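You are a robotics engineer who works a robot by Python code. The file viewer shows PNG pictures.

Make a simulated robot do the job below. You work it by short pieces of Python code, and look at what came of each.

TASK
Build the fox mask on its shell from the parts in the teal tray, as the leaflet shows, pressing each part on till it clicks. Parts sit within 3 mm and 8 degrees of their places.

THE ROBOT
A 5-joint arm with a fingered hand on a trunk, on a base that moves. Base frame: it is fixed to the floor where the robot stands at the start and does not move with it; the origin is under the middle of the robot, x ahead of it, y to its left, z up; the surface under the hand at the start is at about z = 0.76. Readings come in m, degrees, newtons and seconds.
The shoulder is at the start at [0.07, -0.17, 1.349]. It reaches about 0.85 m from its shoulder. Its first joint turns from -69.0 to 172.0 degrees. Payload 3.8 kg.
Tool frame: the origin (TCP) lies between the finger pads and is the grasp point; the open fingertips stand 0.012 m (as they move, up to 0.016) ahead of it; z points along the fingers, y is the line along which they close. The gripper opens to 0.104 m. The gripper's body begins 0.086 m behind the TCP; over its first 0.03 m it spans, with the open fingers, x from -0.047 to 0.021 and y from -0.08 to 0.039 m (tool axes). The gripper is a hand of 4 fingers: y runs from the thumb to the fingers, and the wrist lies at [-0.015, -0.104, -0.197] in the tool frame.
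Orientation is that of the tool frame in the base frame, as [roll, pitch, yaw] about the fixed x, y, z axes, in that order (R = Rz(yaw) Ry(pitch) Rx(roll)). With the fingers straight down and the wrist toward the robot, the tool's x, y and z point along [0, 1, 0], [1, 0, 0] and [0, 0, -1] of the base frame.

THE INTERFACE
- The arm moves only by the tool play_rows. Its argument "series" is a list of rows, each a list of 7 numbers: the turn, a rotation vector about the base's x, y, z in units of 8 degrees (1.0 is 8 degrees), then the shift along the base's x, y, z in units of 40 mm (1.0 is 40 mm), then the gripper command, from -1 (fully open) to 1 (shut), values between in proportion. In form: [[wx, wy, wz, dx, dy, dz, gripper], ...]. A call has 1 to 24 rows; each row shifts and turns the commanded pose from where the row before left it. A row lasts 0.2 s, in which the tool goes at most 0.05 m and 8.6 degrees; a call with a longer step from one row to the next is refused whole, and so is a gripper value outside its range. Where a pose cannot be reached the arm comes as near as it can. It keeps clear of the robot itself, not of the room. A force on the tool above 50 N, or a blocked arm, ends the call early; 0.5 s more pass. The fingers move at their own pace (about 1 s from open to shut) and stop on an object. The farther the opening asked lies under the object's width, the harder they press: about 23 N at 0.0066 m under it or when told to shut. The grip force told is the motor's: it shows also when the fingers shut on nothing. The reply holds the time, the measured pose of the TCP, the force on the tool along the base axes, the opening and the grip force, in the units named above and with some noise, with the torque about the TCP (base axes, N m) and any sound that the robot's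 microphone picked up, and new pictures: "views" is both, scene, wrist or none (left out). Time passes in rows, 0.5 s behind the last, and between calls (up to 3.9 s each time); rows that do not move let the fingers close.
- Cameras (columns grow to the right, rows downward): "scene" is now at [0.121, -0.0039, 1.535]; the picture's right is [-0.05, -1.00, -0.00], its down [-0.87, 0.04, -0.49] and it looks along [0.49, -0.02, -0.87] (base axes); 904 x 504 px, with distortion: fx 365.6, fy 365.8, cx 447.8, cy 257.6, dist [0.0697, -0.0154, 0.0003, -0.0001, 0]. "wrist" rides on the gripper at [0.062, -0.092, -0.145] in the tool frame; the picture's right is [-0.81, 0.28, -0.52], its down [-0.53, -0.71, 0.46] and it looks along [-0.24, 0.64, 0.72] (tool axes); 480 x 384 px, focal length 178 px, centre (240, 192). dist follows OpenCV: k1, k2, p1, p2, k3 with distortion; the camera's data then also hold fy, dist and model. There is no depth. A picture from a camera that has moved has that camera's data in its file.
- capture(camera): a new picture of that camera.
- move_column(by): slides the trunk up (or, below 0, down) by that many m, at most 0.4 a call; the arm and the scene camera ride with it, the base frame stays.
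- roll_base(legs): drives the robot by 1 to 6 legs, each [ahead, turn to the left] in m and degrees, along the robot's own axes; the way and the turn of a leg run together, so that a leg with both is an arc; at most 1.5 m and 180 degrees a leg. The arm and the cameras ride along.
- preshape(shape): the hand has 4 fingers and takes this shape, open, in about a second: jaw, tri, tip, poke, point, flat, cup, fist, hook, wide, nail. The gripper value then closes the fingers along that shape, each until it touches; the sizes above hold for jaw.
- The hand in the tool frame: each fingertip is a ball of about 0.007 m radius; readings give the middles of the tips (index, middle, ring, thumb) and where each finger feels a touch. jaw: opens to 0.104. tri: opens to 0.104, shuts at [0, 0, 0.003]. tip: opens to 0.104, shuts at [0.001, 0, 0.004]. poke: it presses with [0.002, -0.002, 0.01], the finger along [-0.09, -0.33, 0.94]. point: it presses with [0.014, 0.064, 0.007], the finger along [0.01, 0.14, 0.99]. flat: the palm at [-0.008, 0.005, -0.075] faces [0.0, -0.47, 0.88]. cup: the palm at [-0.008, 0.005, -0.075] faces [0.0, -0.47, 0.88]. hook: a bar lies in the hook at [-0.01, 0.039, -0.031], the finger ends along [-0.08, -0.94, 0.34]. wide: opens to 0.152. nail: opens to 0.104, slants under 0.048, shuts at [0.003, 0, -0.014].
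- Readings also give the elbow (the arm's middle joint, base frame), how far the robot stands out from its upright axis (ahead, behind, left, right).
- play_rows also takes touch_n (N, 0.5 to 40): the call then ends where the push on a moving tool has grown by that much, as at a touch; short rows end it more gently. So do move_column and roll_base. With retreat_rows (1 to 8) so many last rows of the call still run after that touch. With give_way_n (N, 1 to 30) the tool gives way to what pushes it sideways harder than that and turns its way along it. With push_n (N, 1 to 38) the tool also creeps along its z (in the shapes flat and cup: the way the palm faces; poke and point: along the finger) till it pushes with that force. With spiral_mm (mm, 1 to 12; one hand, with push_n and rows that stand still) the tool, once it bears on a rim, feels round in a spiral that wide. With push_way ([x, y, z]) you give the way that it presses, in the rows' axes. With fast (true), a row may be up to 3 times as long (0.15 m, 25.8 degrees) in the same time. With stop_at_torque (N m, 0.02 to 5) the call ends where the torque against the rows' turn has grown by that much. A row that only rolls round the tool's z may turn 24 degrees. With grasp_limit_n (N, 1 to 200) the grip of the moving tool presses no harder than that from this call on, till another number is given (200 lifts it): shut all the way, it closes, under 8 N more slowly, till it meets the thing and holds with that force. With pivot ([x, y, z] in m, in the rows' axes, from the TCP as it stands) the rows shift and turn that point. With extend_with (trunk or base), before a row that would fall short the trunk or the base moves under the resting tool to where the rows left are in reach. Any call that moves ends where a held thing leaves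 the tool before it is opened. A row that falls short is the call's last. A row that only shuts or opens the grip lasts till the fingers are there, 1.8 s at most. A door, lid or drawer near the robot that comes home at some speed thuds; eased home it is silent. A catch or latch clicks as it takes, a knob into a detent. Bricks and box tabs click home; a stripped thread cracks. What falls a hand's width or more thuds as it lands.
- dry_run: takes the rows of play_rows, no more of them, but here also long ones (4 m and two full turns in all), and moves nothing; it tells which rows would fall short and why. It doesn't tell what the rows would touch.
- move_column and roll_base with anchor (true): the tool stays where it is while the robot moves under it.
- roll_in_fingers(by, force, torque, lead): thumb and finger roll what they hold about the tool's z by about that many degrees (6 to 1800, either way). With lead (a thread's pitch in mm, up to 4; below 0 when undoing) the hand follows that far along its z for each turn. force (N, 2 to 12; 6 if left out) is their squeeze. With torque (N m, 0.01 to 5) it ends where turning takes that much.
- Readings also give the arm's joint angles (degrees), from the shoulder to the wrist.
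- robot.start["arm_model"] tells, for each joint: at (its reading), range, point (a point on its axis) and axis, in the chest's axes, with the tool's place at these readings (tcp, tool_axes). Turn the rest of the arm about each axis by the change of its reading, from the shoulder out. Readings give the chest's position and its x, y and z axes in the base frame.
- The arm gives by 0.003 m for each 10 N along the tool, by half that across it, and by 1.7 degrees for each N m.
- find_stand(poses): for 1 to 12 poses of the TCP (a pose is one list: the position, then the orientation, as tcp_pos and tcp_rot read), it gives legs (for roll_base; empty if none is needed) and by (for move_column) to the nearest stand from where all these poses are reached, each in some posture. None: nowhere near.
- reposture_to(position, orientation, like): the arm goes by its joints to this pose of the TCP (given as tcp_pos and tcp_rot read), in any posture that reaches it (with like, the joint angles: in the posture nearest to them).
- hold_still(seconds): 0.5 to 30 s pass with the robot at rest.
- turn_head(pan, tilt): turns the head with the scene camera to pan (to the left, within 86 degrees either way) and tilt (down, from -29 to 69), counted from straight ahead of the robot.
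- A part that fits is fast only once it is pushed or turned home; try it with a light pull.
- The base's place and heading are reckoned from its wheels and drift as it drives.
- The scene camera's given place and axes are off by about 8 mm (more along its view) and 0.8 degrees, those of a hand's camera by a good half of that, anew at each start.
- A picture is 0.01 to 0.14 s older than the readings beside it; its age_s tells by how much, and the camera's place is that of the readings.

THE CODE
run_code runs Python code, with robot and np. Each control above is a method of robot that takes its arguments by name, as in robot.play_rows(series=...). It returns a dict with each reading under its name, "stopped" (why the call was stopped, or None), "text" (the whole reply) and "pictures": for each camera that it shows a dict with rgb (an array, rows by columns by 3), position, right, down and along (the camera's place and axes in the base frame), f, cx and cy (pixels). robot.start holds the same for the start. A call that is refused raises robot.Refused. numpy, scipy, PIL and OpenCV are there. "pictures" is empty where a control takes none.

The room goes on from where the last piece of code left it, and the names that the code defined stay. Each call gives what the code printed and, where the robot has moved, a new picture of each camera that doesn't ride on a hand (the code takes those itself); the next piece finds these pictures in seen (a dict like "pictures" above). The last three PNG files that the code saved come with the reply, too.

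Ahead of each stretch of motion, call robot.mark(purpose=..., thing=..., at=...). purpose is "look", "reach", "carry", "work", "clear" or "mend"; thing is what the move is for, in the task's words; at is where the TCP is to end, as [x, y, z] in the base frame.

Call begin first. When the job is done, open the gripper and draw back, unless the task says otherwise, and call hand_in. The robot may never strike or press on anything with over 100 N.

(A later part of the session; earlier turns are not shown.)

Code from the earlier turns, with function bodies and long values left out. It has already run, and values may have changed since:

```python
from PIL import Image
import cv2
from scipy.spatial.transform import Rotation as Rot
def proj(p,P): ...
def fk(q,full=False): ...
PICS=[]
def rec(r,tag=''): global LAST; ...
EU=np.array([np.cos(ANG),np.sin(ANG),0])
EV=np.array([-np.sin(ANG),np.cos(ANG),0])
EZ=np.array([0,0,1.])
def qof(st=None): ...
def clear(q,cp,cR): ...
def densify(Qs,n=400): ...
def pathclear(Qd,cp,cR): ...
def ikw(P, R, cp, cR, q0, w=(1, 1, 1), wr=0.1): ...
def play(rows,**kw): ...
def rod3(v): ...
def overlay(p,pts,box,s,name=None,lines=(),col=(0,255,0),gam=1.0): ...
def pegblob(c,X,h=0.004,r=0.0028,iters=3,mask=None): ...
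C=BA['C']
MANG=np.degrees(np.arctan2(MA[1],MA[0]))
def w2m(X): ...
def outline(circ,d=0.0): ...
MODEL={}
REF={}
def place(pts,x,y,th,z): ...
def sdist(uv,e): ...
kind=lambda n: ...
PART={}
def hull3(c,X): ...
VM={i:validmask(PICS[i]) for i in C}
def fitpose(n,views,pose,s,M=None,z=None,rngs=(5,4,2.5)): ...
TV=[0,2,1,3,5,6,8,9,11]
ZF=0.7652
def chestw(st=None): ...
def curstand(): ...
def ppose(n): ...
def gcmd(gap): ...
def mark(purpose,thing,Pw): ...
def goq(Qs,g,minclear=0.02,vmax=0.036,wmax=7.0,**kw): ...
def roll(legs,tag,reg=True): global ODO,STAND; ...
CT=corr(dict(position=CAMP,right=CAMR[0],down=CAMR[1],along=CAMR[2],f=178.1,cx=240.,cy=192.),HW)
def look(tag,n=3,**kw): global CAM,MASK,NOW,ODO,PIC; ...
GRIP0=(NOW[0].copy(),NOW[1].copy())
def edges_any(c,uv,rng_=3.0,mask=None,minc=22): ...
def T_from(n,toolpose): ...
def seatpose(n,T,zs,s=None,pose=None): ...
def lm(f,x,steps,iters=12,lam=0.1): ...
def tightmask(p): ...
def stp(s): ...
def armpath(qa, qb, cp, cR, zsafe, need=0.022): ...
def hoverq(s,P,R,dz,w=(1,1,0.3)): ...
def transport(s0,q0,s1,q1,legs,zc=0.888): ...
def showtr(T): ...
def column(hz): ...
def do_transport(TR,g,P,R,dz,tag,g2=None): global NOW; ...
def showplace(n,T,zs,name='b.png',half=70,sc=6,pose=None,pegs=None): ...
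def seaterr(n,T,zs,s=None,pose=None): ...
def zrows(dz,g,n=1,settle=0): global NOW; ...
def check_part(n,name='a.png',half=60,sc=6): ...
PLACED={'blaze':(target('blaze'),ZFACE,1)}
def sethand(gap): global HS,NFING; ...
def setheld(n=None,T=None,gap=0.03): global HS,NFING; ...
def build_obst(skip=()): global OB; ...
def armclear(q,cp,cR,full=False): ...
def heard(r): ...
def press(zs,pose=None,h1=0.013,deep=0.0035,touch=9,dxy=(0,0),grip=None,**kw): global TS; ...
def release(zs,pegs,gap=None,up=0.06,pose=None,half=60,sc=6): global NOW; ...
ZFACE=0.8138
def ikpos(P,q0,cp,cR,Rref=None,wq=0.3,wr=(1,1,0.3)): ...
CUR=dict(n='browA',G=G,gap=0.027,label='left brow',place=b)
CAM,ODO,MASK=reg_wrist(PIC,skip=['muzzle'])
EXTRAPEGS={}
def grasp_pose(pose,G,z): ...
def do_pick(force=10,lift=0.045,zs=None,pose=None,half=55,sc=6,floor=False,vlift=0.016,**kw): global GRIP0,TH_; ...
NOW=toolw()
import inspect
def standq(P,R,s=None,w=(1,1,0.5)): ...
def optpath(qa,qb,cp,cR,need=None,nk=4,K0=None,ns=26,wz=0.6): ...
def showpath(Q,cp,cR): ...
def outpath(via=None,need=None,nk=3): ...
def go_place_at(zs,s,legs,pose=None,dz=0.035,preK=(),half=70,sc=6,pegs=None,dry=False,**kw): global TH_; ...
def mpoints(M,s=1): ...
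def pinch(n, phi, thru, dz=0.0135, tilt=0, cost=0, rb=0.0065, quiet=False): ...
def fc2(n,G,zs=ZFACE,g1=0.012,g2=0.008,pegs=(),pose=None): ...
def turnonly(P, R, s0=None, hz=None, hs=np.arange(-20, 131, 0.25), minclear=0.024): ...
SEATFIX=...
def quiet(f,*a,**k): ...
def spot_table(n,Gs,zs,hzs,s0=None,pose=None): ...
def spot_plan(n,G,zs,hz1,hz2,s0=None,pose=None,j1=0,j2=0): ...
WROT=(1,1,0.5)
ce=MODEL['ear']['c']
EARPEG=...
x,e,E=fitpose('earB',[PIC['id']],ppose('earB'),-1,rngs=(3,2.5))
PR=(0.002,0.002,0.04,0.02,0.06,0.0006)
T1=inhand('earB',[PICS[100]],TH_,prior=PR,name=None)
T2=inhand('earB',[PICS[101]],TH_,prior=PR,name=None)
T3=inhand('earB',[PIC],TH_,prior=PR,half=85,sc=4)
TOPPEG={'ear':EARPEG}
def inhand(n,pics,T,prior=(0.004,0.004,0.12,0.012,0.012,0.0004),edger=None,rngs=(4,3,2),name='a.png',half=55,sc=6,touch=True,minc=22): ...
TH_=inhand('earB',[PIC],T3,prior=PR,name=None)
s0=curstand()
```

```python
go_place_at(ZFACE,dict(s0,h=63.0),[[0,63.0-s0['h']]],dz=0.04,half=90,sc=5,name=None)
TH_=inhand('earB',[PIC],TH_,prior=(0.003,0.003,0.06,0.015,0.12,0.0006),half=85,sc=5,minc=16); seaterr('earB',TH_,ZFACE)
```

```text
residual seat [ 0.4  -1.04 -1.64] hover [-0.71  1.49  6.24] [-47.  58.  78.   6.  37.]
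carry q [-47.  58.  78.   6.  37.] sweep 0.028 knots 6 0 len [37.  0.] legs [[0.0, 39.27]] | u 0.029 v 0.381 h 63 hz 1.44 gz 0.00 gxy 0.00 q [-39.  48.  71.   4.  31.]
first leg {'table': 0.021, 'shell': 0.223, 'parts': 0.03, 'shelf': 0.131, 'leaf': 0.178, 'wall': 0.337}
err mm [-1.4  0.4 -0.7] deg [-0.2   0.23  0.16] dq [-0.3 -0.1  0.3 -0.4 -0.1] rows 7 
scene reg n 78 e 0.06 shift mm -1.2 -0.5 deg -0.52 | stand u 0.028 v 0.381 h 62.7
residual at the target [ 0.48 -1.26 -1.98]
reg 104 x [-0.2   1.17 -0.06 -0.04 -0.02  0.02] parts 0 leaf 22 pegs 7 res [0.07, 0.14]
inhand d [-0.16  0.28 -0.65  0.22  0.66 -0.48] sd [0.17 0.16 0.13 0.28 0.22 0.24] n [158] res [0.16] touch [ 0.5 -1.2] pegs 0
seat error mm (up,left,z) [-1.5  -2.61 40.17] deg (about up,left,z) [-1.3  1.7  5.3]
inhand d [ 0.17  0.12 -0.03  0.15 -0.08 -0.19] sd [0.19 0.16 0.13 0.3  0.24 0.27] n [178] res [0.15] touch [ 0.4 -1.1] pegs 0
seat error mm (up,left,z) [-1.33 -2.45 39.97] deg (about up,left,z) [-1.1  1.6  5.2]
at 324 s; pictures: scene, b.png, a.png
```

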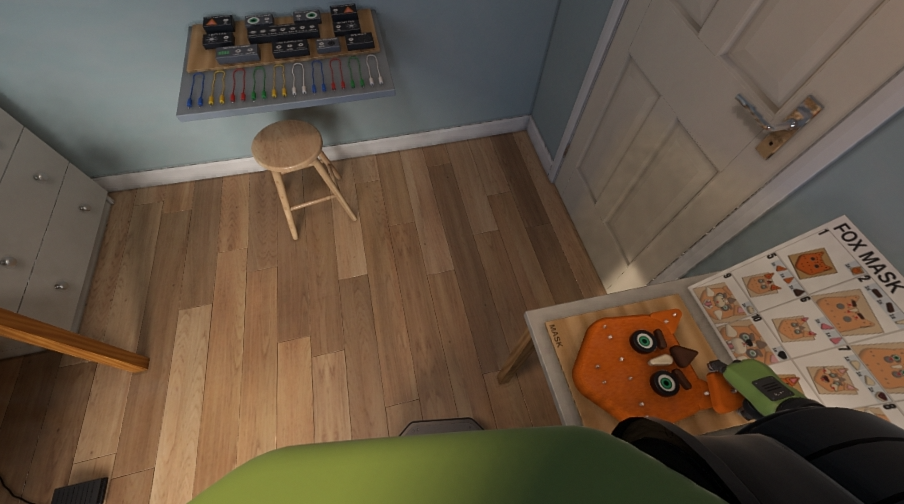

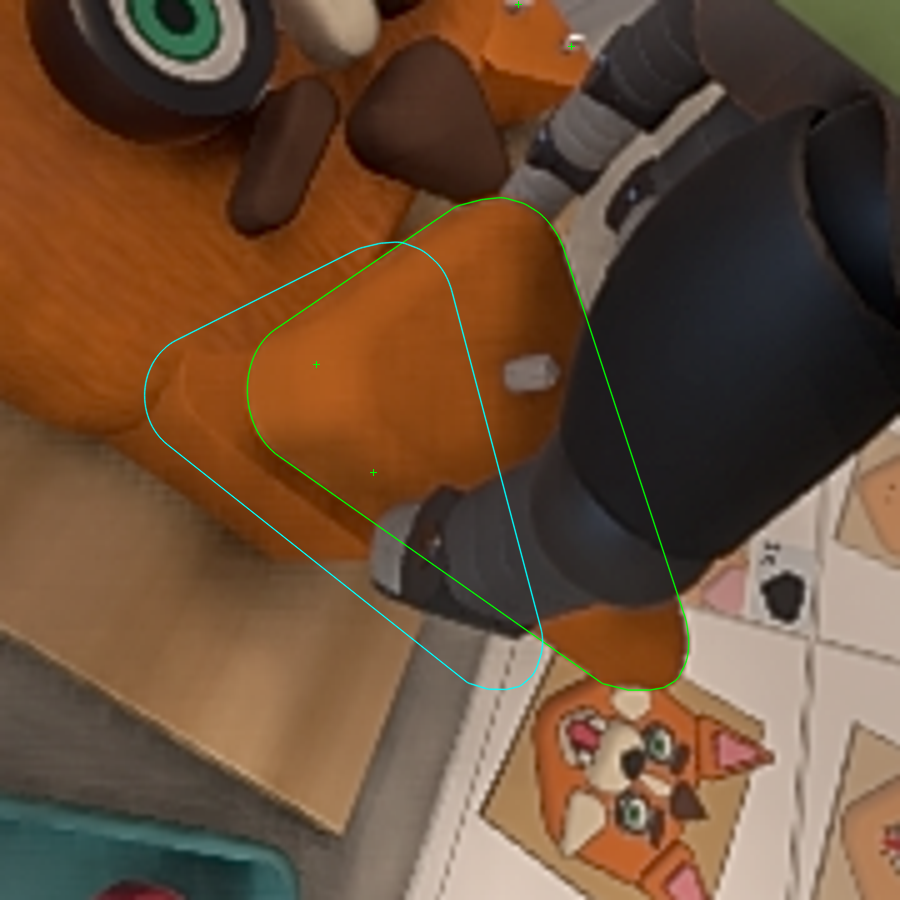

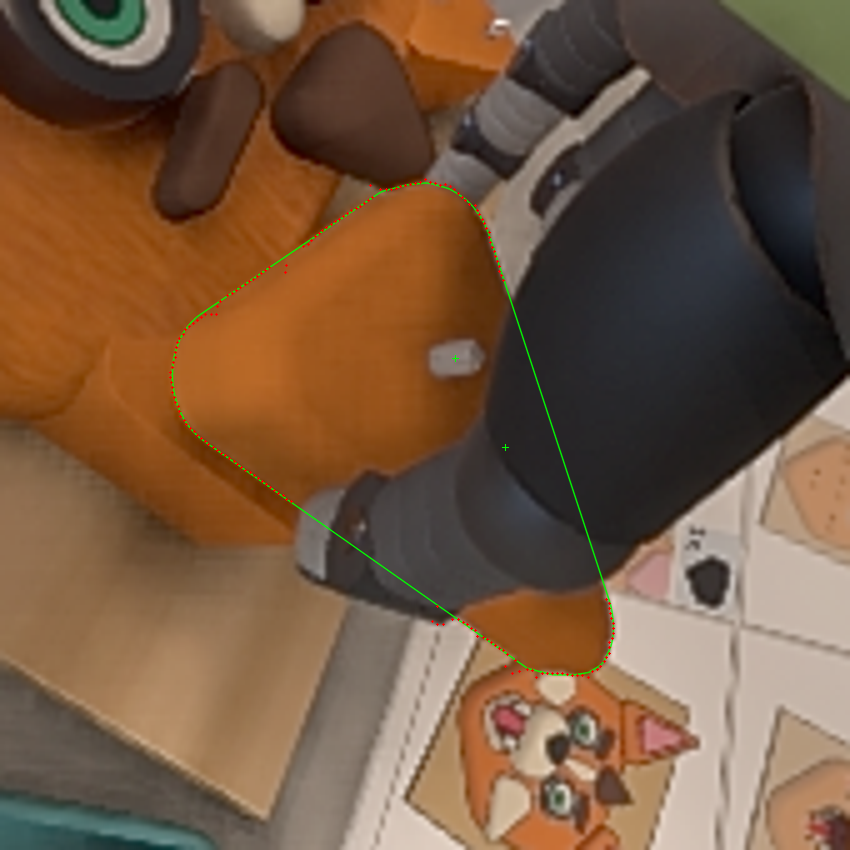

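```python
sn=press(ZFACE,name='b.png',half=85,sc=5,minc=16); print(sn)
```

```text
move res [ 0.58 -1.6  -2.53] reading-plan mm [-0.4  0.7  0.8] F [1.0, 0.0, 3.8] gap 0.0639 12.0 |  {'touch': [[-0.0008, 0.0365, 0.005], None, None, [-0.001, -0.0342, 0.0041]], "joints allow a turn about the tool's z of": [0.0, 0.0], 'heard': 'snap'}
reg 105 x [-0.22 -0.68  0.02 -0.04  0.01  0.13] parts 0 leaf 17 pegs 4 res [0.08, 0.08]
inhand d [ 4.97  0.25  1.71  1.22  0.57 -0.62] sd [0.32 0.28 0.23 0.45 0.32 0.37] n [152] res [0.55] touch [ 0.6 -0.3] pegs 0
seat error mm (up,left,z) [ 4.86  0.61 -2.59] deg (about up,left,z) [ 2.1 -0.8 -0.8]
True
at 327 s; pictures: scene, b.png
```

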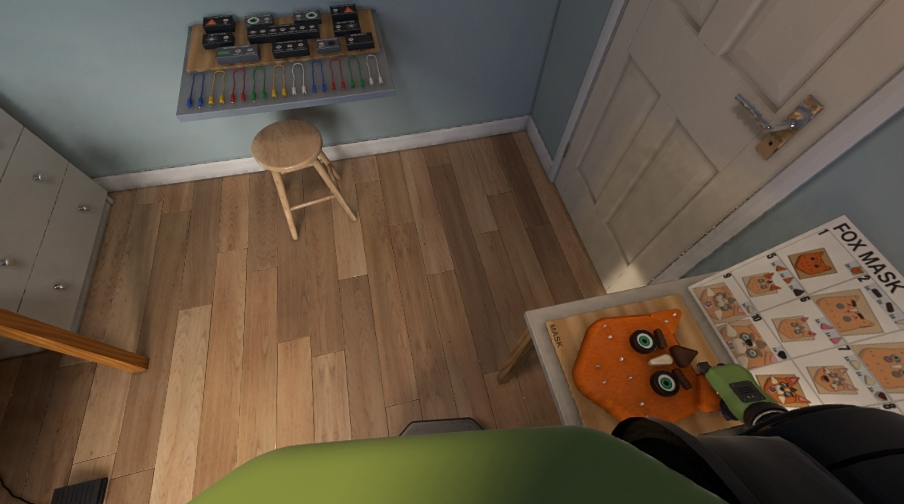

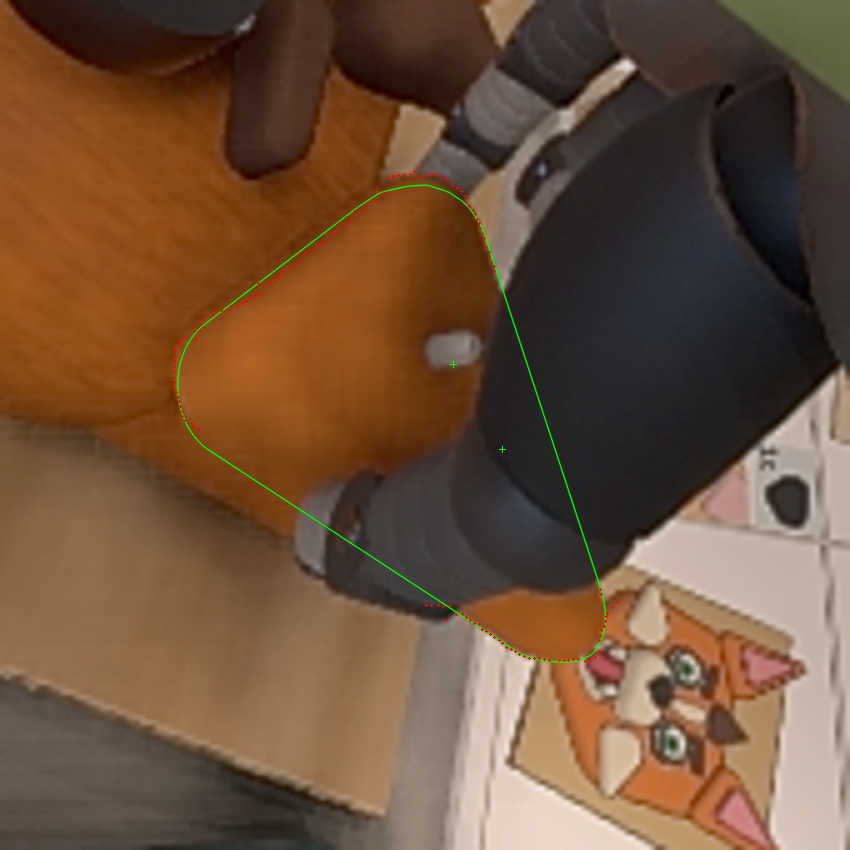

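```python
def pull(want=1.8,k0=2200):
    # unload and pull lightly in one go, then top up once if needed
    f0=LAST.get('mean force',LAST['ft_force'])[2]; dz=(max(f0,0)+want)/k0+0.0005
    r=play(zrows(dz,1.0,2,3)); f1=r['mean force'][2]; k=np.clip((f0-f1)/dz,1200,3000); print('pull %.1f mm F'%(dz*1e3),r['mean force'],'k %.0f'%k,heard(r))
    if f1>-want+0.6 and 'pop' not in heard(r):
        dz=min((f1+want)/k+0.0003,0.0028); r=play(zrows(dz,1.0,1,3)); f1=r['mean force'][2]; print('pull %.1f mm F'%(dz*1e3),r['mean force'],heard(r))
    return f1<-want+0.75 and 'pop' not in heard(r)
ok=pull(2.2); print(ok)
if ok: release(ZFACE,{'earR1','earR2'},gap=0.078,half=85,sc=5)
```

```text
pull 3.2 mm F [2.32, 1.08, -2.42] k 1927 
True
open 0.0783 [-0.4, 0.0, -0.8] None 
move res [-1.04  3.32 17.3 ] reading-plan mm [-0.9  0.5 -1.1] F [0.1, 0.2, -0.3] gap 0.0783 0.1 |  {"joints allow a turn about the tool's z of": [0.0, 0.0]}
reg 106 x [-0.5  -0.34  0.08 -0.02  0.01  0.34] parts 0 leaf 27 pegs 7 res [0.07, 0.07]
earB seated off by (up,left) mm [ 1.29 -0.45] deg -1.2 edges 214
at 331 s; pictures: scene, a.png
```

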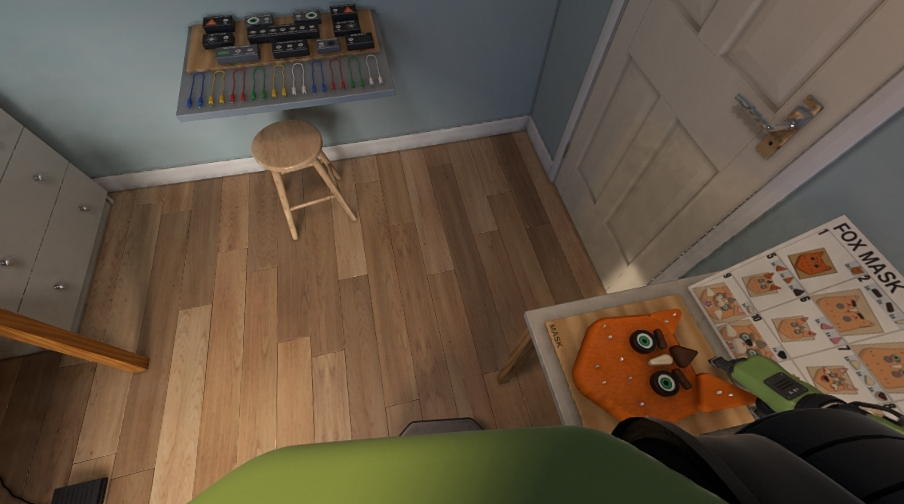

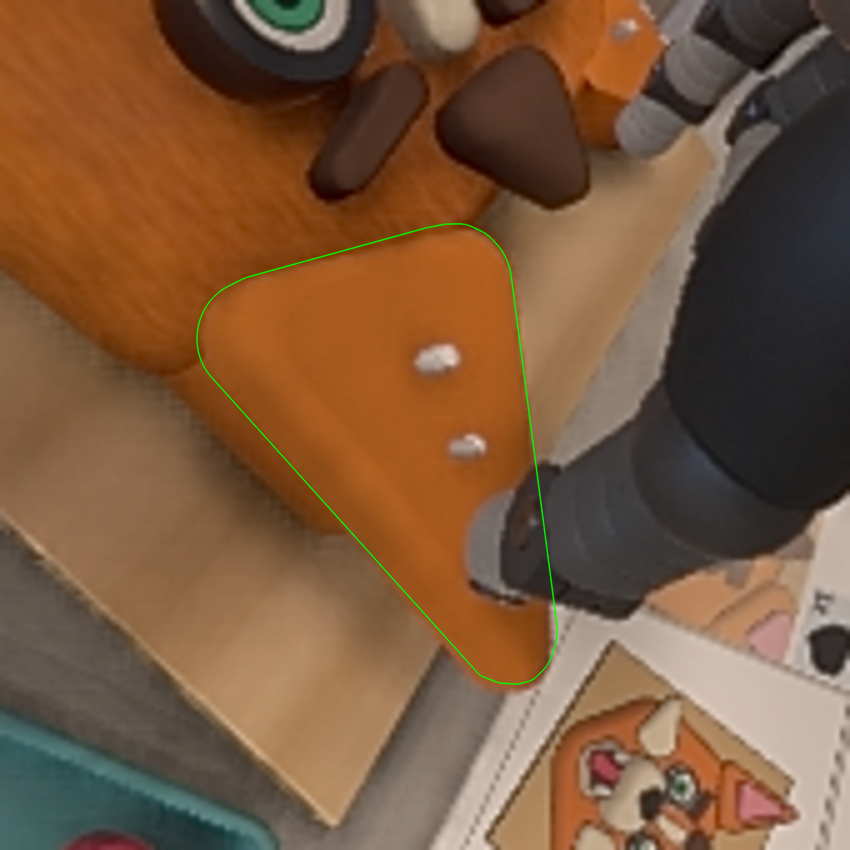

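```python
def settle_pose(n,cams=None,blob=pegblob,keep=True,minc=16):
    pose,zs,s=PLACED[n]; pts=mpoints(MODEL[kind(n)],s); x=np.array(pose); cams=cams or [(CAM,MASK)]; LP=[np.array(L)*[1,s,1] for L in TOPPEG.get(kind(n),[])]
    for rg in(3,2,1.5):
        E=[edges_any(c,proj(c,place(pts,*x,zs)),rg,m,minc) for c,m in cams]; PG=[]
        for c,m in cams:
            for L in LP:
                X=place(L[None],*x,zs)[0]; b=blob(c,X,mask=m)
                if b is not None and b[2]<0.15 and 0.3<b[1]<1.5 and np.linalg.norm(b[0]-proj(c,X))<rg+1: PG.append((c,L,b[0]))
        def f(x):
            r=np.concatenate([sdist(proj(c,place(pts,*x,zs)),e) for (c,m),e in zip(cams,E) if len(e)])/0.35
            return np.r_[np.sign(r)*np.sqrt(np.log1p(r*r))*0.5,(x-pose)/[0.003,0.003,0.1],np.ravel([(proj(c,place(L[None],*x,zs)[0])-u)/0.2 for c,L,u in PG])]
        x,r,sd=lm(f,x,[1e-4,1e-4,0.003])
    ab=w2m(np.r_[x[:2],0])[:2]*[1,s]-REF[kind(n)]; print(n,'vs REF (up,outward) mm',(ab*1e3).round(2),'turn (left version) %.2f'%(s*(np.degrees(x[2])-MANG)),'edges',[len(e) for e in E],'pegs',[(proj(c,place(L[None],*x,zs)[0])-u).round(2).tolist() for c,L,u in PG])
    if keep:
        PLACED[n]=(tuple(x),zs,s)
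        for j,L in enumerate(LP): EXTRAPEGS[f'{n}{j}']=place(L[None],*x,zs)[0]
    return ab,s*(np.degrees(x[2])-MANG)
ab,tn=settle_pose('earB'); SEATFIX.update(ear=(ab[0],ab[1],tn),cheek=(-0.0005,-0.0004,-0.6),muzzle=(-0.0006,0,0),mouth=(0,0,0))
s0=curstand(); build_obst()
GA=[pinch('earA',ph,ce[2,:2]+[da,0],dz=0.0152,tilt=t) for ph,da,t in((94,0.0025,-15),(97,0.0025,-16),(99,0.0025,-17))]
for G in GA: fc2('earA',G,g1=0.006,g2=0.005,pegs=('earL1','earL2'))
spot_table('earA',GA,ZFACE,(1.33,1.35,1.44))
```

```text
earB vs REF (up,outward) mm [-0.46  0.11] turn (left version) 1.24 edges [225] pegs [[0.32, 0.3]]
earA phi 94 width 71.2 contact angles [-0. -7.] centroid off the line -14.4
earA phi 97 width 71.2 contact angles [-3. -8.] centroid off the line -15.9
earA phi 99 width 71.3 contact angles [-5. -6.] centroid off the line -16.9
    earA 94 -15 pick 1.1 tongue 2  place 3.1 tri 5
    earA 97 -16 pick 1.9 tongue 2  place 3.5 tri 5
    earA 99 -17 pick 2.4 tongue 2  place 3.8 tri 5
earA 94 -15
    pick  hz 1.33 h 33 gz 1.0 cl 37 q4 -99 | hz 1.35 h 34 gz 1.2 cl 37 q4 -94
    place hz 1.33 h 70 gz 4.1 cl 35 q4 -3 | hz 1.35 h 73 gz 2.9 cl 35 q4 -1 | hz 1.44 h 86 gz 1.6 cl 35 q4 15
earA 97 -16
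    pick  hz 1.33 h 33 gz 1.0 cl 39 q4 -98 | hz 1.35 h 35 gz 1.2 cl 39 q4 -93
    place hz 1.33 h 70 gz 4.0 cl 35 q4 -1 | hz 1.35 h 73 gz 3.0 cl 35 q4 1 | hz 1.44 h 86 gz 1.6 cl 35 q4 16
earA 99 -17
    pick  hz 1.33 h 34 gz 1.0 cl 39 q4 -98 | hz 1.35 h 35 gz 1.2 cl 39 q4 -93
    place hz 1.33 h 70 gz 3.9 cl 35 q4 -1 | hz 1.35 h 73 gz 3.0 cl 35 q4 1 | hz 1.44 h 86 gz 1.7 cl 35 q4 17
at 331 s; pictures: none, as the robot has not moved
```

```python
def colclear(q,s,h0,h1):
    L=[clear(q,*stp(dict(s,hz=h))) for h in np.linspace(h0,h1,7)]; return {k:round(min(c[k] for c in L),3) for k in L[0]}
def go_pick_via(n,G,a,b,legs,gap,label,via,dz=0.045,dry=False,need=None,half=60,sc=6):
    global CUR,NOW
    P,R=grasp_pose(ppose(n),G,ZF); CUR=dict(n=n,G=G,gap=gap,label=label,place=b,via=via); build_obst(); sethand(gap); s0=curstand(); hzc=max(s0['hz'],a['hz'])
    def knots(s):
        cp,cR=stp(s); q1=hoverq(s,P,R,dz)[0]; P1=cR@fk(q1)[0]+cp; return q1,ikpos(P1-EU*via[0]+EV*via[1]+EZ*via[2],q1,cp,cR)
    q1,qc=knots(a); TR=transport(s0,qof(),a,qc,legs); showtr(TR); cc=colclear(TR['qc'] if TR['B']==[] else qc,a,hzc,a['hz']); print('trunk travel',cc)
    if dry:
        K,cl=optpath(qc,q1,*stp(a),nk=2,ns=14,need=need); print(cl); showpath([qc]+K,*stp(a)); return TR
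    assert min(cc.values())>0.025; mark('reach',label,P); column(hzc)
    if TR['A']: r=goq(TR['A'],gcmd(gap),minclear=None); assert not r['stopped']
    if legs: r,p=roll(legs,n+'_pick'); assert not r['stopped']
    s=dict(curstand(),q=a['q'],hz=a['hz']); s['q'],e0,d=ikw(P,R,*stp(s),a['q'],w=WROT); print('residual',e0.round(2)); q1,qc=knots(s); K0=[]
    if np.abs(qof()-qc).max()>0.12:
        K0,ex,L=armpath(qof(),qc,*chestw(),0.875); assert ex>-0.006
        if hzc-a['hz']>0.004:
            K1,ex1,L=armpath(qof(),qc,*stp(s),0.875)
            if ex1>=0 and min(colclear(qof(),s,hzc,a['hz']).values())>0.028: K0=K1
            else: r=goq(K0,gcmd(gap),minclear=None); assert not r['stopped']; K0=[]
    column(a['hz']); cp,cR=chestw()
    K,cl=optpath(qc if len(K0) else qof(),q1,cp,cR,nk=2,ns=14,need=need); print(cl)
    r=goq(list(K0)+K,gcmd(gap),minclear=0.012,vmax=0.03); assert not r['stopped']; CUR['qc']=qc
    look(n+'_hover',6); C[PIC['id']]=CAM; VM[PIC['id']]=MASK; TV.append(PIC['id']); check_part(n,half=half,sc=sc)
G=pinch('earA',97,ce[2,:2]+[0.0025,0],dz=0.0152,tilt=-16.5); c_,G,a,b,l1,l2=spot_plan('earA',G,ZFACE,1.345,1.44)
print(armclear(a['q'],*stp(a),True))
TR=go_pick_via('earA',G,a,b,l1,0.079,'left ear',(0.07,0,0.025),dz=0.04,dry=True)
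showpath(list(densify([qof()]+TR['A'],17)),*chestw())
```

```text
earA phi 97 width 71.2 contact angles [-3. -8.] centroid off the line -15.9
turn only: u 0.028 v 0.379 h 34 hz 1.34 gz 1.14 gxy 0.00 q [ 20.  33.  44. -94. 100.] clear 0.037
turn only: u 0.028 v 0.379 h 85 hz 1.44 gz 1.60 gxy 0.00 q [-39.  50.  53.  16.  42.] clear 0.035
{'table': np.float64(0.04077405538714973), 'shell': np.float64(0.09029059398551381), 'parts': np.float64(0.0396877389138542), 'shelf': np.float64(0.07788811865827654), 'leaf': np.float64(0.0374531809596237), 'wall': np.float64(0.1957546332675351)}
carry q [  -4.   36.   91. -112.   95.] sweep 0.055 knots 1 0 len [125.   0.] legs [[0.0, -28.27]] | u 0.028 v 0.379 h 34 hz 1.34 gz 1.14 gxy 0.00 q [ 20.  33.  44. -94. 100.]
trunk travel {'table': 0.051, 'shell': 0.094, 'parts': 0.042, 'shelf': 0.055, 'leaf': 0.133, 'wall': 0.305}
{'table': 0.028, 'shell': 0.079, 'parts': 0.017, 'shelf': 0.07, 'leaf': 0.061, 'wall': 0.202}
    [0.587 0.315 0.845] lean 17 {'parts': 42}
    [0.594 0.315 0.842] lean 17 {'table': 49, 'parts': 40}
    [0.601 0.315 0.84 ] lean 17 {'table': 46, 'parts': 38}
    [0.608 0.315 0.837] lean 17 {'table': 44, 'parts': 35}
    [0.614 0.315 0.835] lean 17 {'table': 42, 'parts': 33}
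    [0.62  0.315 0.833] lean 17 {'table': 40, 'parts': 31}
    [0.626 0.315 0.831] lean 17 {'table': 38, 'parts': 29}
    [0.631 0.315 0.829] lean 17 {'table': 36, 'parts': 27}
    [0.636 0.315 0.828] lean 17 {'table': 34, 'parts': 25}
    [0.641 0.315 0.826] lean 17 {'table': 33, 'parts': 24}
    [0.645 0.315 0.824] lean 17 {'table': 31, 'parts': 23}
    [0.649 0.315 0.823] lean 17 {'table': 30, 'parts': 21}
    [0.653 0.315 0.822] lean 17 {'table': 29, 'parts': 19}
    [0.656 0.315 0.82 ] lean 17 {'table': 28, 'parts': 17}
    [0.656 0.315 0.82 ] lean 17 {'table': 28, 'parts': 17}
    [0.603 0.51  0.888] lean 17 {'parts': 35}
    [0.626 0.526 0.879] lean 19 {'shell': 44, 'parts': 27}
    [0.642 0.538 0.876] lean 20 {'shell': 42, 'parts': 23}
    [0.648 0.547 0.876] lean 20 {'shell': 42, 'parts': 23}
    [0.646 0.555 0.879] lean 19 {'shell': 44, 'parts': 25}
    [0.634 0.562 0.887] lean 18 {'parts': 32}
    [0.614 0.57  0.898] lean 17 {}
    [0.585 0.578 0.914] lean 17 {}
    [0.55  0.588 0.936] lean 17 {}
    [0.55  0.588 0.936] lean 17 {}
at 331 s; pictures: none, as the robot has not moved
```

```python
go_pick_via('earA',G,a,b,l1,0.0785,'left ear',(0.07,0,0.025),dz=0.04,half=85,sc=5)
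```

```text
carry q [  -4.   36.   91. -112.   95.] sweep 0.055 knots 1 0 len [125.   0.] legs [[0.0, -28.27]] | u 0.028 v 0.379 h 34 hz 1.34 gz 1.14 gxy 0.00 q [ 20.  33.  44. -94. 100.]
trunk travel {'table': 0.051, 'shell': 0.095, 'parts': 0.042, 'shelf': 0.055, 'leaf': 0.133, 'wall': 0.305}
err mm [-0.8 -0.1  1.3] deg [-0.08 -0.03  0.12] dq [-0.1  0.1  0.   0.1 -0.1] rows 21 
scene reg n 104 e 0.06 shift mm 1.7 1.1 deg 0.45 | stand u 0.029 v 0.380 h 33.8
residual [ 0.57 -0.21 -0.26]
column -0.092 
{'table': 0.029, 'shell': 0.078, 'parts': 0.018, 'shelf': 0.068, 'leaf': 0.06, 'wall': 0.201}
err mm [-1.3  0.5  0.5] deg [ 0.17  0.3  -0.02] dq [ 0.3 -0.1 -0.5  0.1 -0.2] rows 5 
reg 108 x [ 0.4  -0.07  0.1  -0.06 -0.02  1.09] parts 5 leaf 7 pegs 0 res [0.29, 0.22]
pose in this picture vs model mm,deg [-0.07  0.25 -0.28] err 0.34 125
at 341 s; pictures: scene, a.png
```

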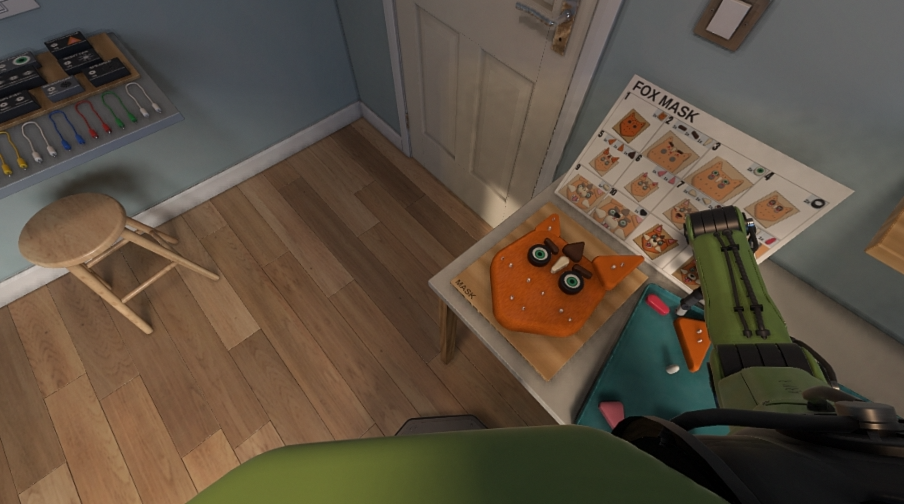

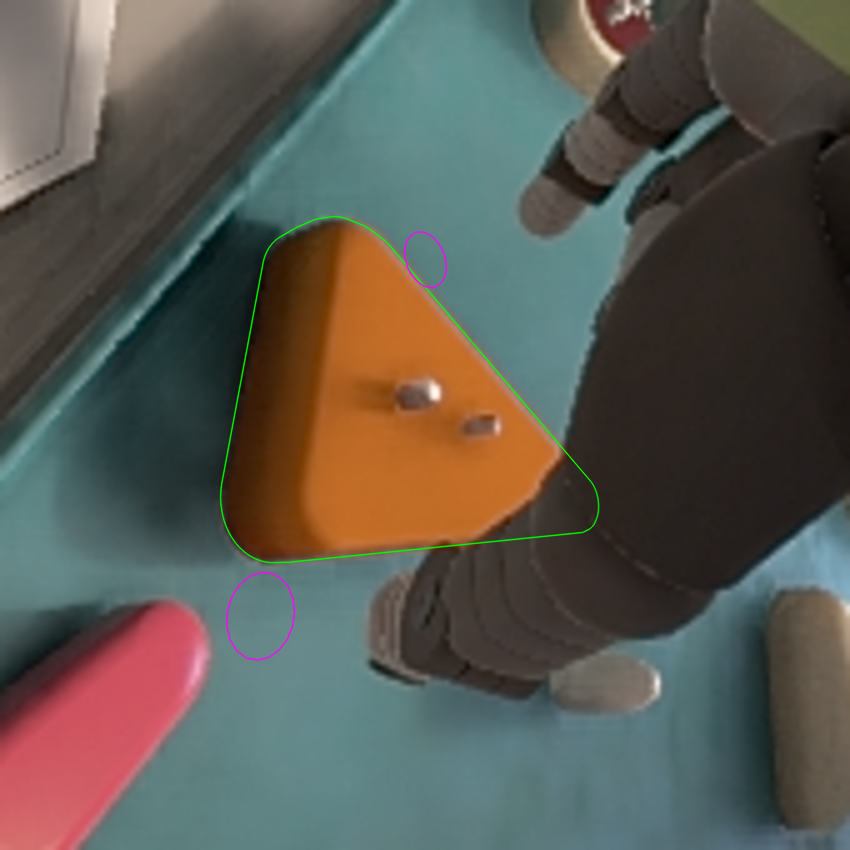

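```python
x,e,E=fitpose('earA',[PIC['id']],ppose('earA'),1,rngs=(3,2.5)); PART['earA'].update(x=x[0],y=x[1],th=x[2])
do_pick(12,lift=0.04,zs=ZFACE,vlift=0.008,half=85,sc=4,prior=(0.004,0.004,0.12,0.012,0.03,0.0004))
TH_=inhand('earA',[PIC],TH_,prior=PR,name=None)
```

```text
move res [ 0.52 -0.19 -0.23] reading-plan mm [ 0.3  1.4 -1.1] F [0.4, -0.2, -0.2] gap 0.0783 0.1 |  {"joints allow a turn about the tool's z of": [0.0, 0.0]}
grip 0.065 11.8 [-0.5, -0.3, -0.1] [[0.0, 0.0345, 0.0038], None, None, [0.0015, -0.0352, 0.0032]] 
reg 109 x [ 0.08 -0.08 -0.01 -0.05  0.09  0.39] parts 5 leaf 3 pegs 0 res [0.46, 0.77]
tool above floor mm [15.1 14.1 15.2]
move res [-2.23  0.66  3.22] reading-plan mm [-0.9  0.  -0.3] F [-0.7, -0.2, -0.9] gap 0.0653 11.3 |  {'touch': [[0.001, 0.035, 0.0042], None, None, [0.0012, -0.0349, 0.0031]], "joints allow a turn about the tool's z of": [0.0, 0.0]}
reg 110 x [-0.98 -0.49 -0.03 -0.02  0.05  1.12] parts 5 leaf 4 pegs 0 res [0.35, 0.31]
inhand d [ 1.03 -0.58 -0.32 -0.63  1.72 -0.34] sd [0.21 0.25 0.54 0.45 0.7  0.33] n [109, 134] res [0.18, 0.23] touch [ 0.2 -0.9] pegs 0
part in tool mm [-11.7   6.3  19.7]
inhand d [-0.16  0.3   0.51 -0.22  2.83 -0.5 ] sd [0.28 0.31 0.63 0.57 0.62 0.44] n [136] res [0.12] touch [ 0.2 -0.8] pegs 0
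at 346 s; pictures: scene, a.png
```

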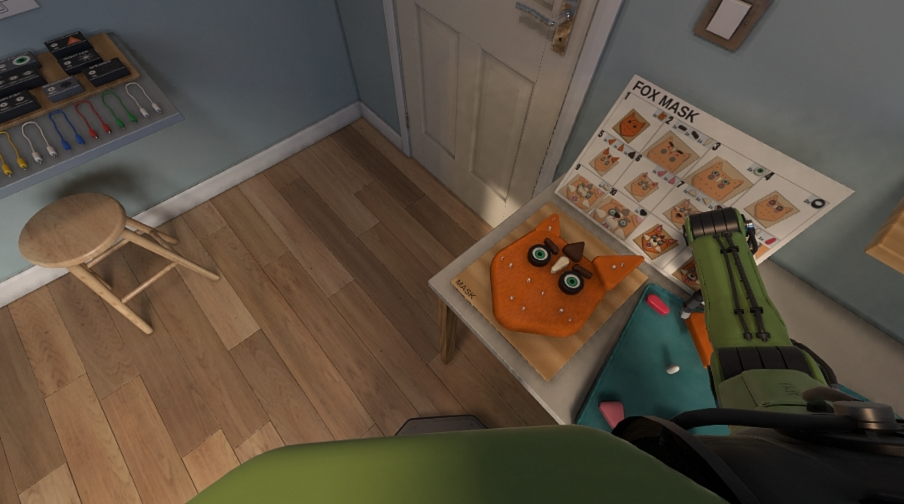

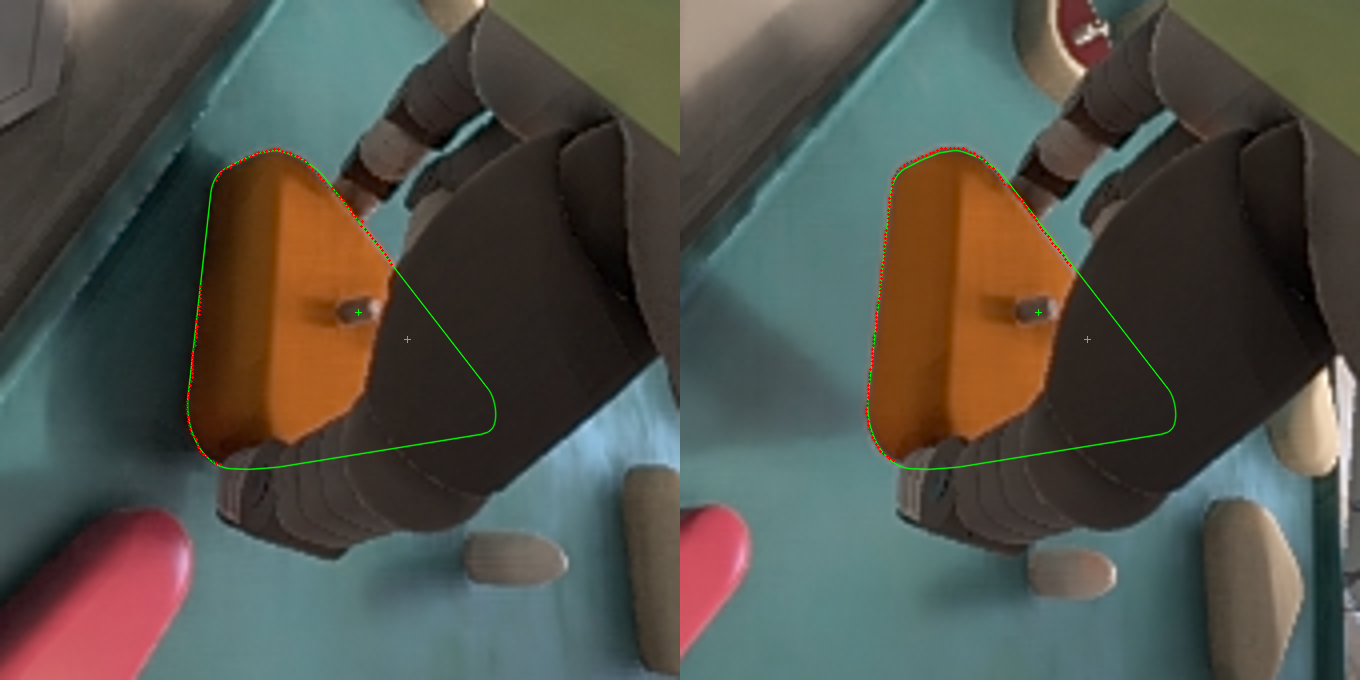

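```python
def pegblob_near(c,X,mask=None,**kw):
    b=pegblob(c,X,mask=None,**kw); u=proj(c,X).round().astype(int)
    if b is None or mask is None: return b
    return (b[0],b[1],b[2]*0.5) if mask[u[1]-3:u[1]+4,u[0]-3:u[0]+4].all() else None
s_=inspect.getsource(inhand).replace("(pegblob if kind(n)!='mouth' else pegblob_bright)(cl,L,mask=cv2.dilate(m,np.ones((7,7))))","(pegblob_near if kind(n)=='ear' else pegblob_bright)(cl,L,mask=m)"); INHAND_SRC=s_; exec(s_,globals())
T1=inhand('earA',[PICS[109]],T_from('earA',GRIP0),prior=(0.003,0.003,0.05,0.006,0.006,0.0004),name=None)
TH_=inhand('earA',[PIC],T1,prior=(0.002,0.002,0.04,0.012,0.1,0.0005),half=70,sc=6); print(Rot.from_matrix(TH_[0]@T1[0].T).as_rotvec(degrees=True))
setheld('earA',TH_,LAST['finger_gap']); build_obst(); s0=curstand(); print(colclear(qof(),s0,s0['hz'],1.44))
for ex_ in(0,2,4):
    dR=rod3(np.radians(ex_)*np.array([0,1.,0])); Te=(dR@TH_[0],dR@(TH_[1]-[0,0,.004])+[0,0,.004])
    for hz in(1.42,1.44): turnonly(*seatpose('earA',Te,ZFACE),s0,hz)
```

```text
inhand d [ 1.25 -0.53 -0.13 -0.21  0.22 -0.26] sd [0.18 0.24 0.46 0.3  0.31 0.29] n [107] res [0.19] touch [-0.  -0.7] pegs 0
inhand d [-0.59 -0.04  0.14 -0.83  4.18 -0.08] sd [0.21 0.27 0.49 0.42 0.56 0.35] n [135] res [0.12] touch [ 0.5 -1. ] pegs [[-1.4, 0.1]]
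[ 0.7482  4.1812 -0.3859]
{'table': 0.02, 'shell': 0.085, 'parts': 0.033, 'shelf': 0.015, 'leaf': 0.052, 'wall': 0.203}
turn only: u 0.029 v 0.380 h 78 hz 1.42 gz 1.32 gxy 0.00 q [-38.  52.  66.   5.  36.] clear 0.034
turn only: u 0.029 v 0.380 h 81 hz 1.44 gz 1.25 gxy 0.00 q [-35.  49.  59.   9.  34.] clear 0.034
turn only: u 0.029 v 0.380 h 77 hz 1.42 gz 1.16 gxy 0.00 q [-36.  51.  67.   2.  33.] clear 0.033
turn only: u 0.029 v 0.380 h 79 hz 1.44 gz 1.10 gxy 0.00 q [-34.  48.  61.   6.  30.] clear 0.033
turn only: u 0.029 v 0.380 h 76 hz 1.42 gz 1.00 gxy 0.00 q [-34.  50.  69.  -0.  29.] clear 0.033
turn only: u 0.029 v 0.380 h 77 hz 1.44 gz 0.95 gxy 0.00 q [-32.  47.  62.   4.  27.] clear 0.033
at 346 s; pictures: a.png
```

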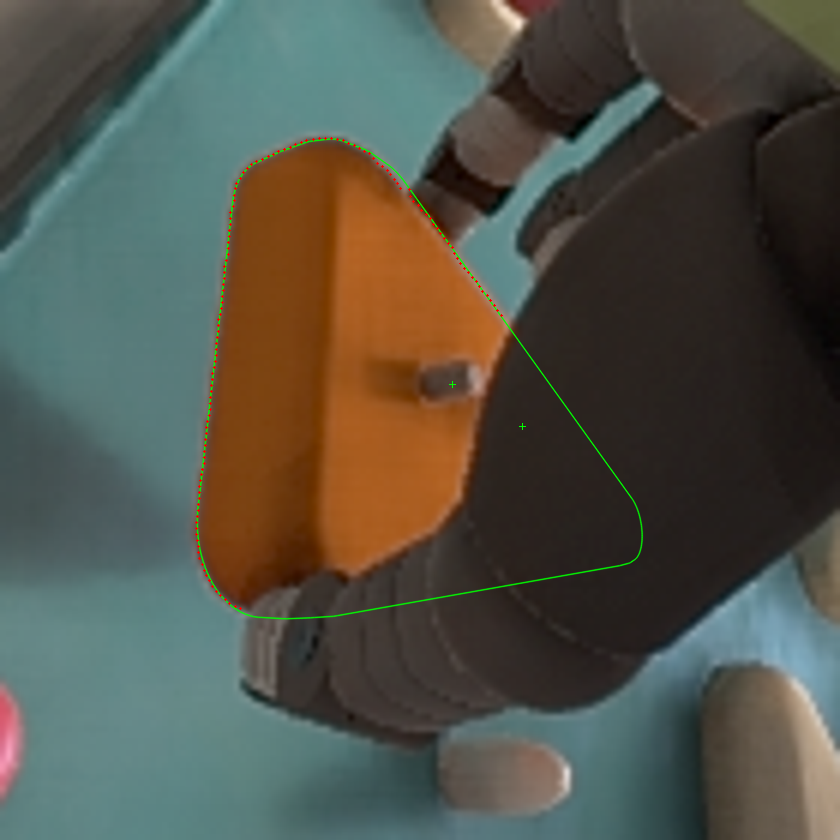

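```python
s_=INHAND_SRC.replace("pegblob_near if","pegblob if").replace("mask=m)","mask=cv2.dilate(m,np.ones((7,7))))"); INHAND_SRC=s_; exec(s_,globals())
TH_=inhand('earA',[PIC],T1,prior=(0.002,0.002,0.04,0.012,0.1,0.0005),name=None)
def go_place_at(zs,s,legs,pose=None,dz=0.035,preK=(),half=70,sc=6,pegs=None,dry=False,**kw):
    global TH_
    n=CUR['n']; build_obst(); setheld(n,TH_,LAST['finger_gap']); P,R=seatpose(n,TH_,zs,pose=pose); s0=curstand(); gap0=LAST['finger_gap']
    SP,e=standq(P,R,s,w=WROT); q1,e1,d=hoverq(SP,P,R,dz); print('residual seat',e.round(2),'hover',e1.round(2),np.degrees(q1).round())
    qa=preK[-1] if len(preK) else qof(); TR=transport(s0,qa,SP,q1,legs); up=TR['hzc']-s0['hz']>0.004
    if up: cc=colclear(qa,s0,s0['hz'],TR['hzc']); print('trunk up',cc); assert cc['shelf']>0.025 and cc['leaf']>0.025
    if TR['hzc']-SP['hz']>0.004: cc=colclear(q1,SP,TR['hzc'],SP['hz']); print('trunk down',cc); assert cc['shelf']>0.025 and cc['leaf']>0.025
    if not up: TR['A']=list(preK)+list(TR['A'])
    showtr(TR)
    if TR['A']: print('first leg',pathclear(densify([qa if up else qof()]+TR['A'],40),*stp(dict(s0,hz=TR['hzc']))))
    if dry: return TR
    mark('carry',CUR['label'],P)
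    if up and len(preK): r=goq(list(preK),1.0,minclear=0.008); assert not r['stopped']
    do_transport(TR,1.0,P,R,dz,n+'_place')
    look(n+'_over',5,parts=False); TH_=inhand(n,[PIC],TH_,**dict(dict(prior=(0.002,0.002,0.04,0.012,0.012,0.0004)),**kw)); showplace(n,TH_,zs,pose=pose,half=half,sc=sc,pegs=pegs); seaterr(n,TH_,zs,pose=pose)
    assert LAST['finger_gap']>gap0-0.005,'lost the part'
KO=outpath((0.05,0.0,0.04),nk=2)
TR=go_place_at(ZFACE,dict(s0,h=77.3,hz=1.42),[[0,77.3-s0['h']]],dz=0.04,preK=KO,dry=True)
for K_,st in((densify([KO[-1]]+TR['A'],9),dict(s0,hz=1.42)),(densify([TR['qc']]+TR['B'],9),TR['s1'])): showpath(list(K_),*stp(st)); print()
```

```text
inhand d [-0.36  0.22  0.5  -0.44  4.48 -0.57] sd [0.22 0.27 0.53 0.46 0.59 0.37] n [136] res [0.12] touch [ 0.3 -0.8] pegs 0
{'table': 0.019, 'shell': 0.085, 'parts': 0.033, 'shelf': 0.069, 'leaf': 0.052, 'wall': 0.203}
    [0.655 0.316 0.819] lean 17 {'table': 19, 'parts': 33}
    [0.655 0.313 0.827] lean 17 {'table': 26, 'parts': 40}
    [0.653 0.312 0.834] lean 17 {'table': 33, 'parts': 46}
    [0.649 0.312 0.839] lean 17 {'table': 38, 'parts': 48}
    [0.643 0.313 0.842] lean 17 {'table': 41, 'parts': 50}
    [0.635 0.313 0.845] lean 17 {'table': 44}
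    [0.627 0.314 0.849] lean 17 {'table': 48}
    [0.619 0.315 0.852] lean 17 {}
    [0.61  0.315 0.856] lean 17 {}
    [0.605 0.316 0.858] lean 17 {}
residual seat [ 0.5  -0.72 -0.93] hover [-1.64  1.98  6.67] [-46.  62.  74.   6.  42.]
trunk up {'table': 0.058, 'shell': 0.107, 'parts': 0.059, 'shelf': 0.039, 'leaf': 0.108, 'wall': 0.29}
carry q [  -2.   38.   91. -112.   92.] sweep 0.039 knots 0 1 len [  0. 117.] legs [[0.0, 43.43]] | u 0.029 v 0.380 h 77 hz 1.42 gz 0.00 gxy 0.00 q [-37.  52.  67.   2.  35.]
Traceback (most recent call last):
  File "code181", line 21, in <module>
    for K_,st in((densify([KO[-1]]+TR['A'],9),dict(s0,hz=1.42)),(densify([TR['qc']]+TR['B'],9),TR['s1'])): showpath(list(K_),*stp(st)); print()
                  ~~~~~~~^^^^^^^^^^^^^^^^^^^^
  File "code17", line 5, in densify
    return PchipInterpolator(d/d[-1],Qs)(np.linspace(0,1,n))
           ~~~~~~~~~~~~~~~~~^^^^^^^^^^^^
ValueError: `x` must contain at least 2 elements.
at 346 s; pictures: none, as the robot has not moved
```

```python
showpath(list(densify([TR['qc']]+TR['B'],17)),*stp(TR['s1']))
```

```text
[0.492 0.729 0.933] lean 17 {}
    [0.528 0.727 0.91 ] lean 17 {}
    [0.56  0.724 0.892] lean 17 {'shell': 50}
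    [0.585 0.72  0.88 ] lean 19 {'shell': 38}
    [0.603 0.714 0.871] lean 20 {'shell': 31, 'parts': 44}
    [0.614 0.706 0.866] lean 21 {'shell': 26, 'parts': 39}
    [0.617 0.695 0.863] lean 21 {'shell': 25, 'parts': 40}
    [0.613 0.681 0.865] lean 21 {'shell': 26, 'parts': 37}
    [0.604 0.663 0.869] lean 19 {'shell': 31, 'parts': 33}
    [0.604 0.663 0.869] lean 19 {'shell': 31, 'parts': 33}
at 346 s; pictures: none, as the robot has not moved
```

```python
go_place_at(ZFACE,dict(s0,h=77.3,hz=1.42),[[0,77.3-s0['h']]],dz=0.04,preK=KO,half=90,sc=5,prior=(0.003,0.003,0.05,0.012,0.1,0.0005),minc=16)
```

```text
residual seat [ 0.5  -0.72 -0.93] hover [-1.64  1.98  6.67] [-46.  62.  74.   6.  42.]
trunk up {'table': 0.058, 'shell': 0.107, 'parts': 0.059, 'shelf': 0.039, 'leaf': 0.108, 'wall': 0.29}
carry q [  -2.   38.   91. -112.   92.] sweep 0.039 knots 0 1 len [  0. 117.] legs [[0.0, 43.43]] | u 0.029 v 0.380 h 77 hz 1.42 gz 0.00 gxy 0.00 q [-37.  52.  67.   2.  35.]
err mm [-0.3  0.3  0.5] deg [ 0.15 -0.43  0.19] dq [-0.3  0.1  0.3  0.4  0.3] rows 5 
column 0.074 
scene reg n 10 e 0.08 shift mm 0.0 0.0 deg 0.00 | stand u 0.030 v 0.379 h 78.8
residual at the target [-0.12  0.17  0.22]
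err mm [ 0.6 -0.1  0.3] deg [ 0.25  0.01 -0.01] dq [ 0.2 -0.2 -0.3  0.2 -0.3] rows 19 
reg 112 x [ 0.42 -4.94 -0.64 -0.03  0.01  0.41] parts 0 leaf 26 pegs 3 res [0.07, 0.13]
inhand d [-0.95 -0.08 -1.74 -0.01  1.63 -0.52] sd [0.26 0.26 0.55 0.46 0.61 0.37] n [135] res [0.17] touch [ 0.2 -1.3] pegs 0
seat error mm (up,left,z) [-1.46 -5.01 38.91] deg (about up,left,z) [-2.9  3.5  8.6]
at 356 s; pictures: scene, a.png, b.png
```

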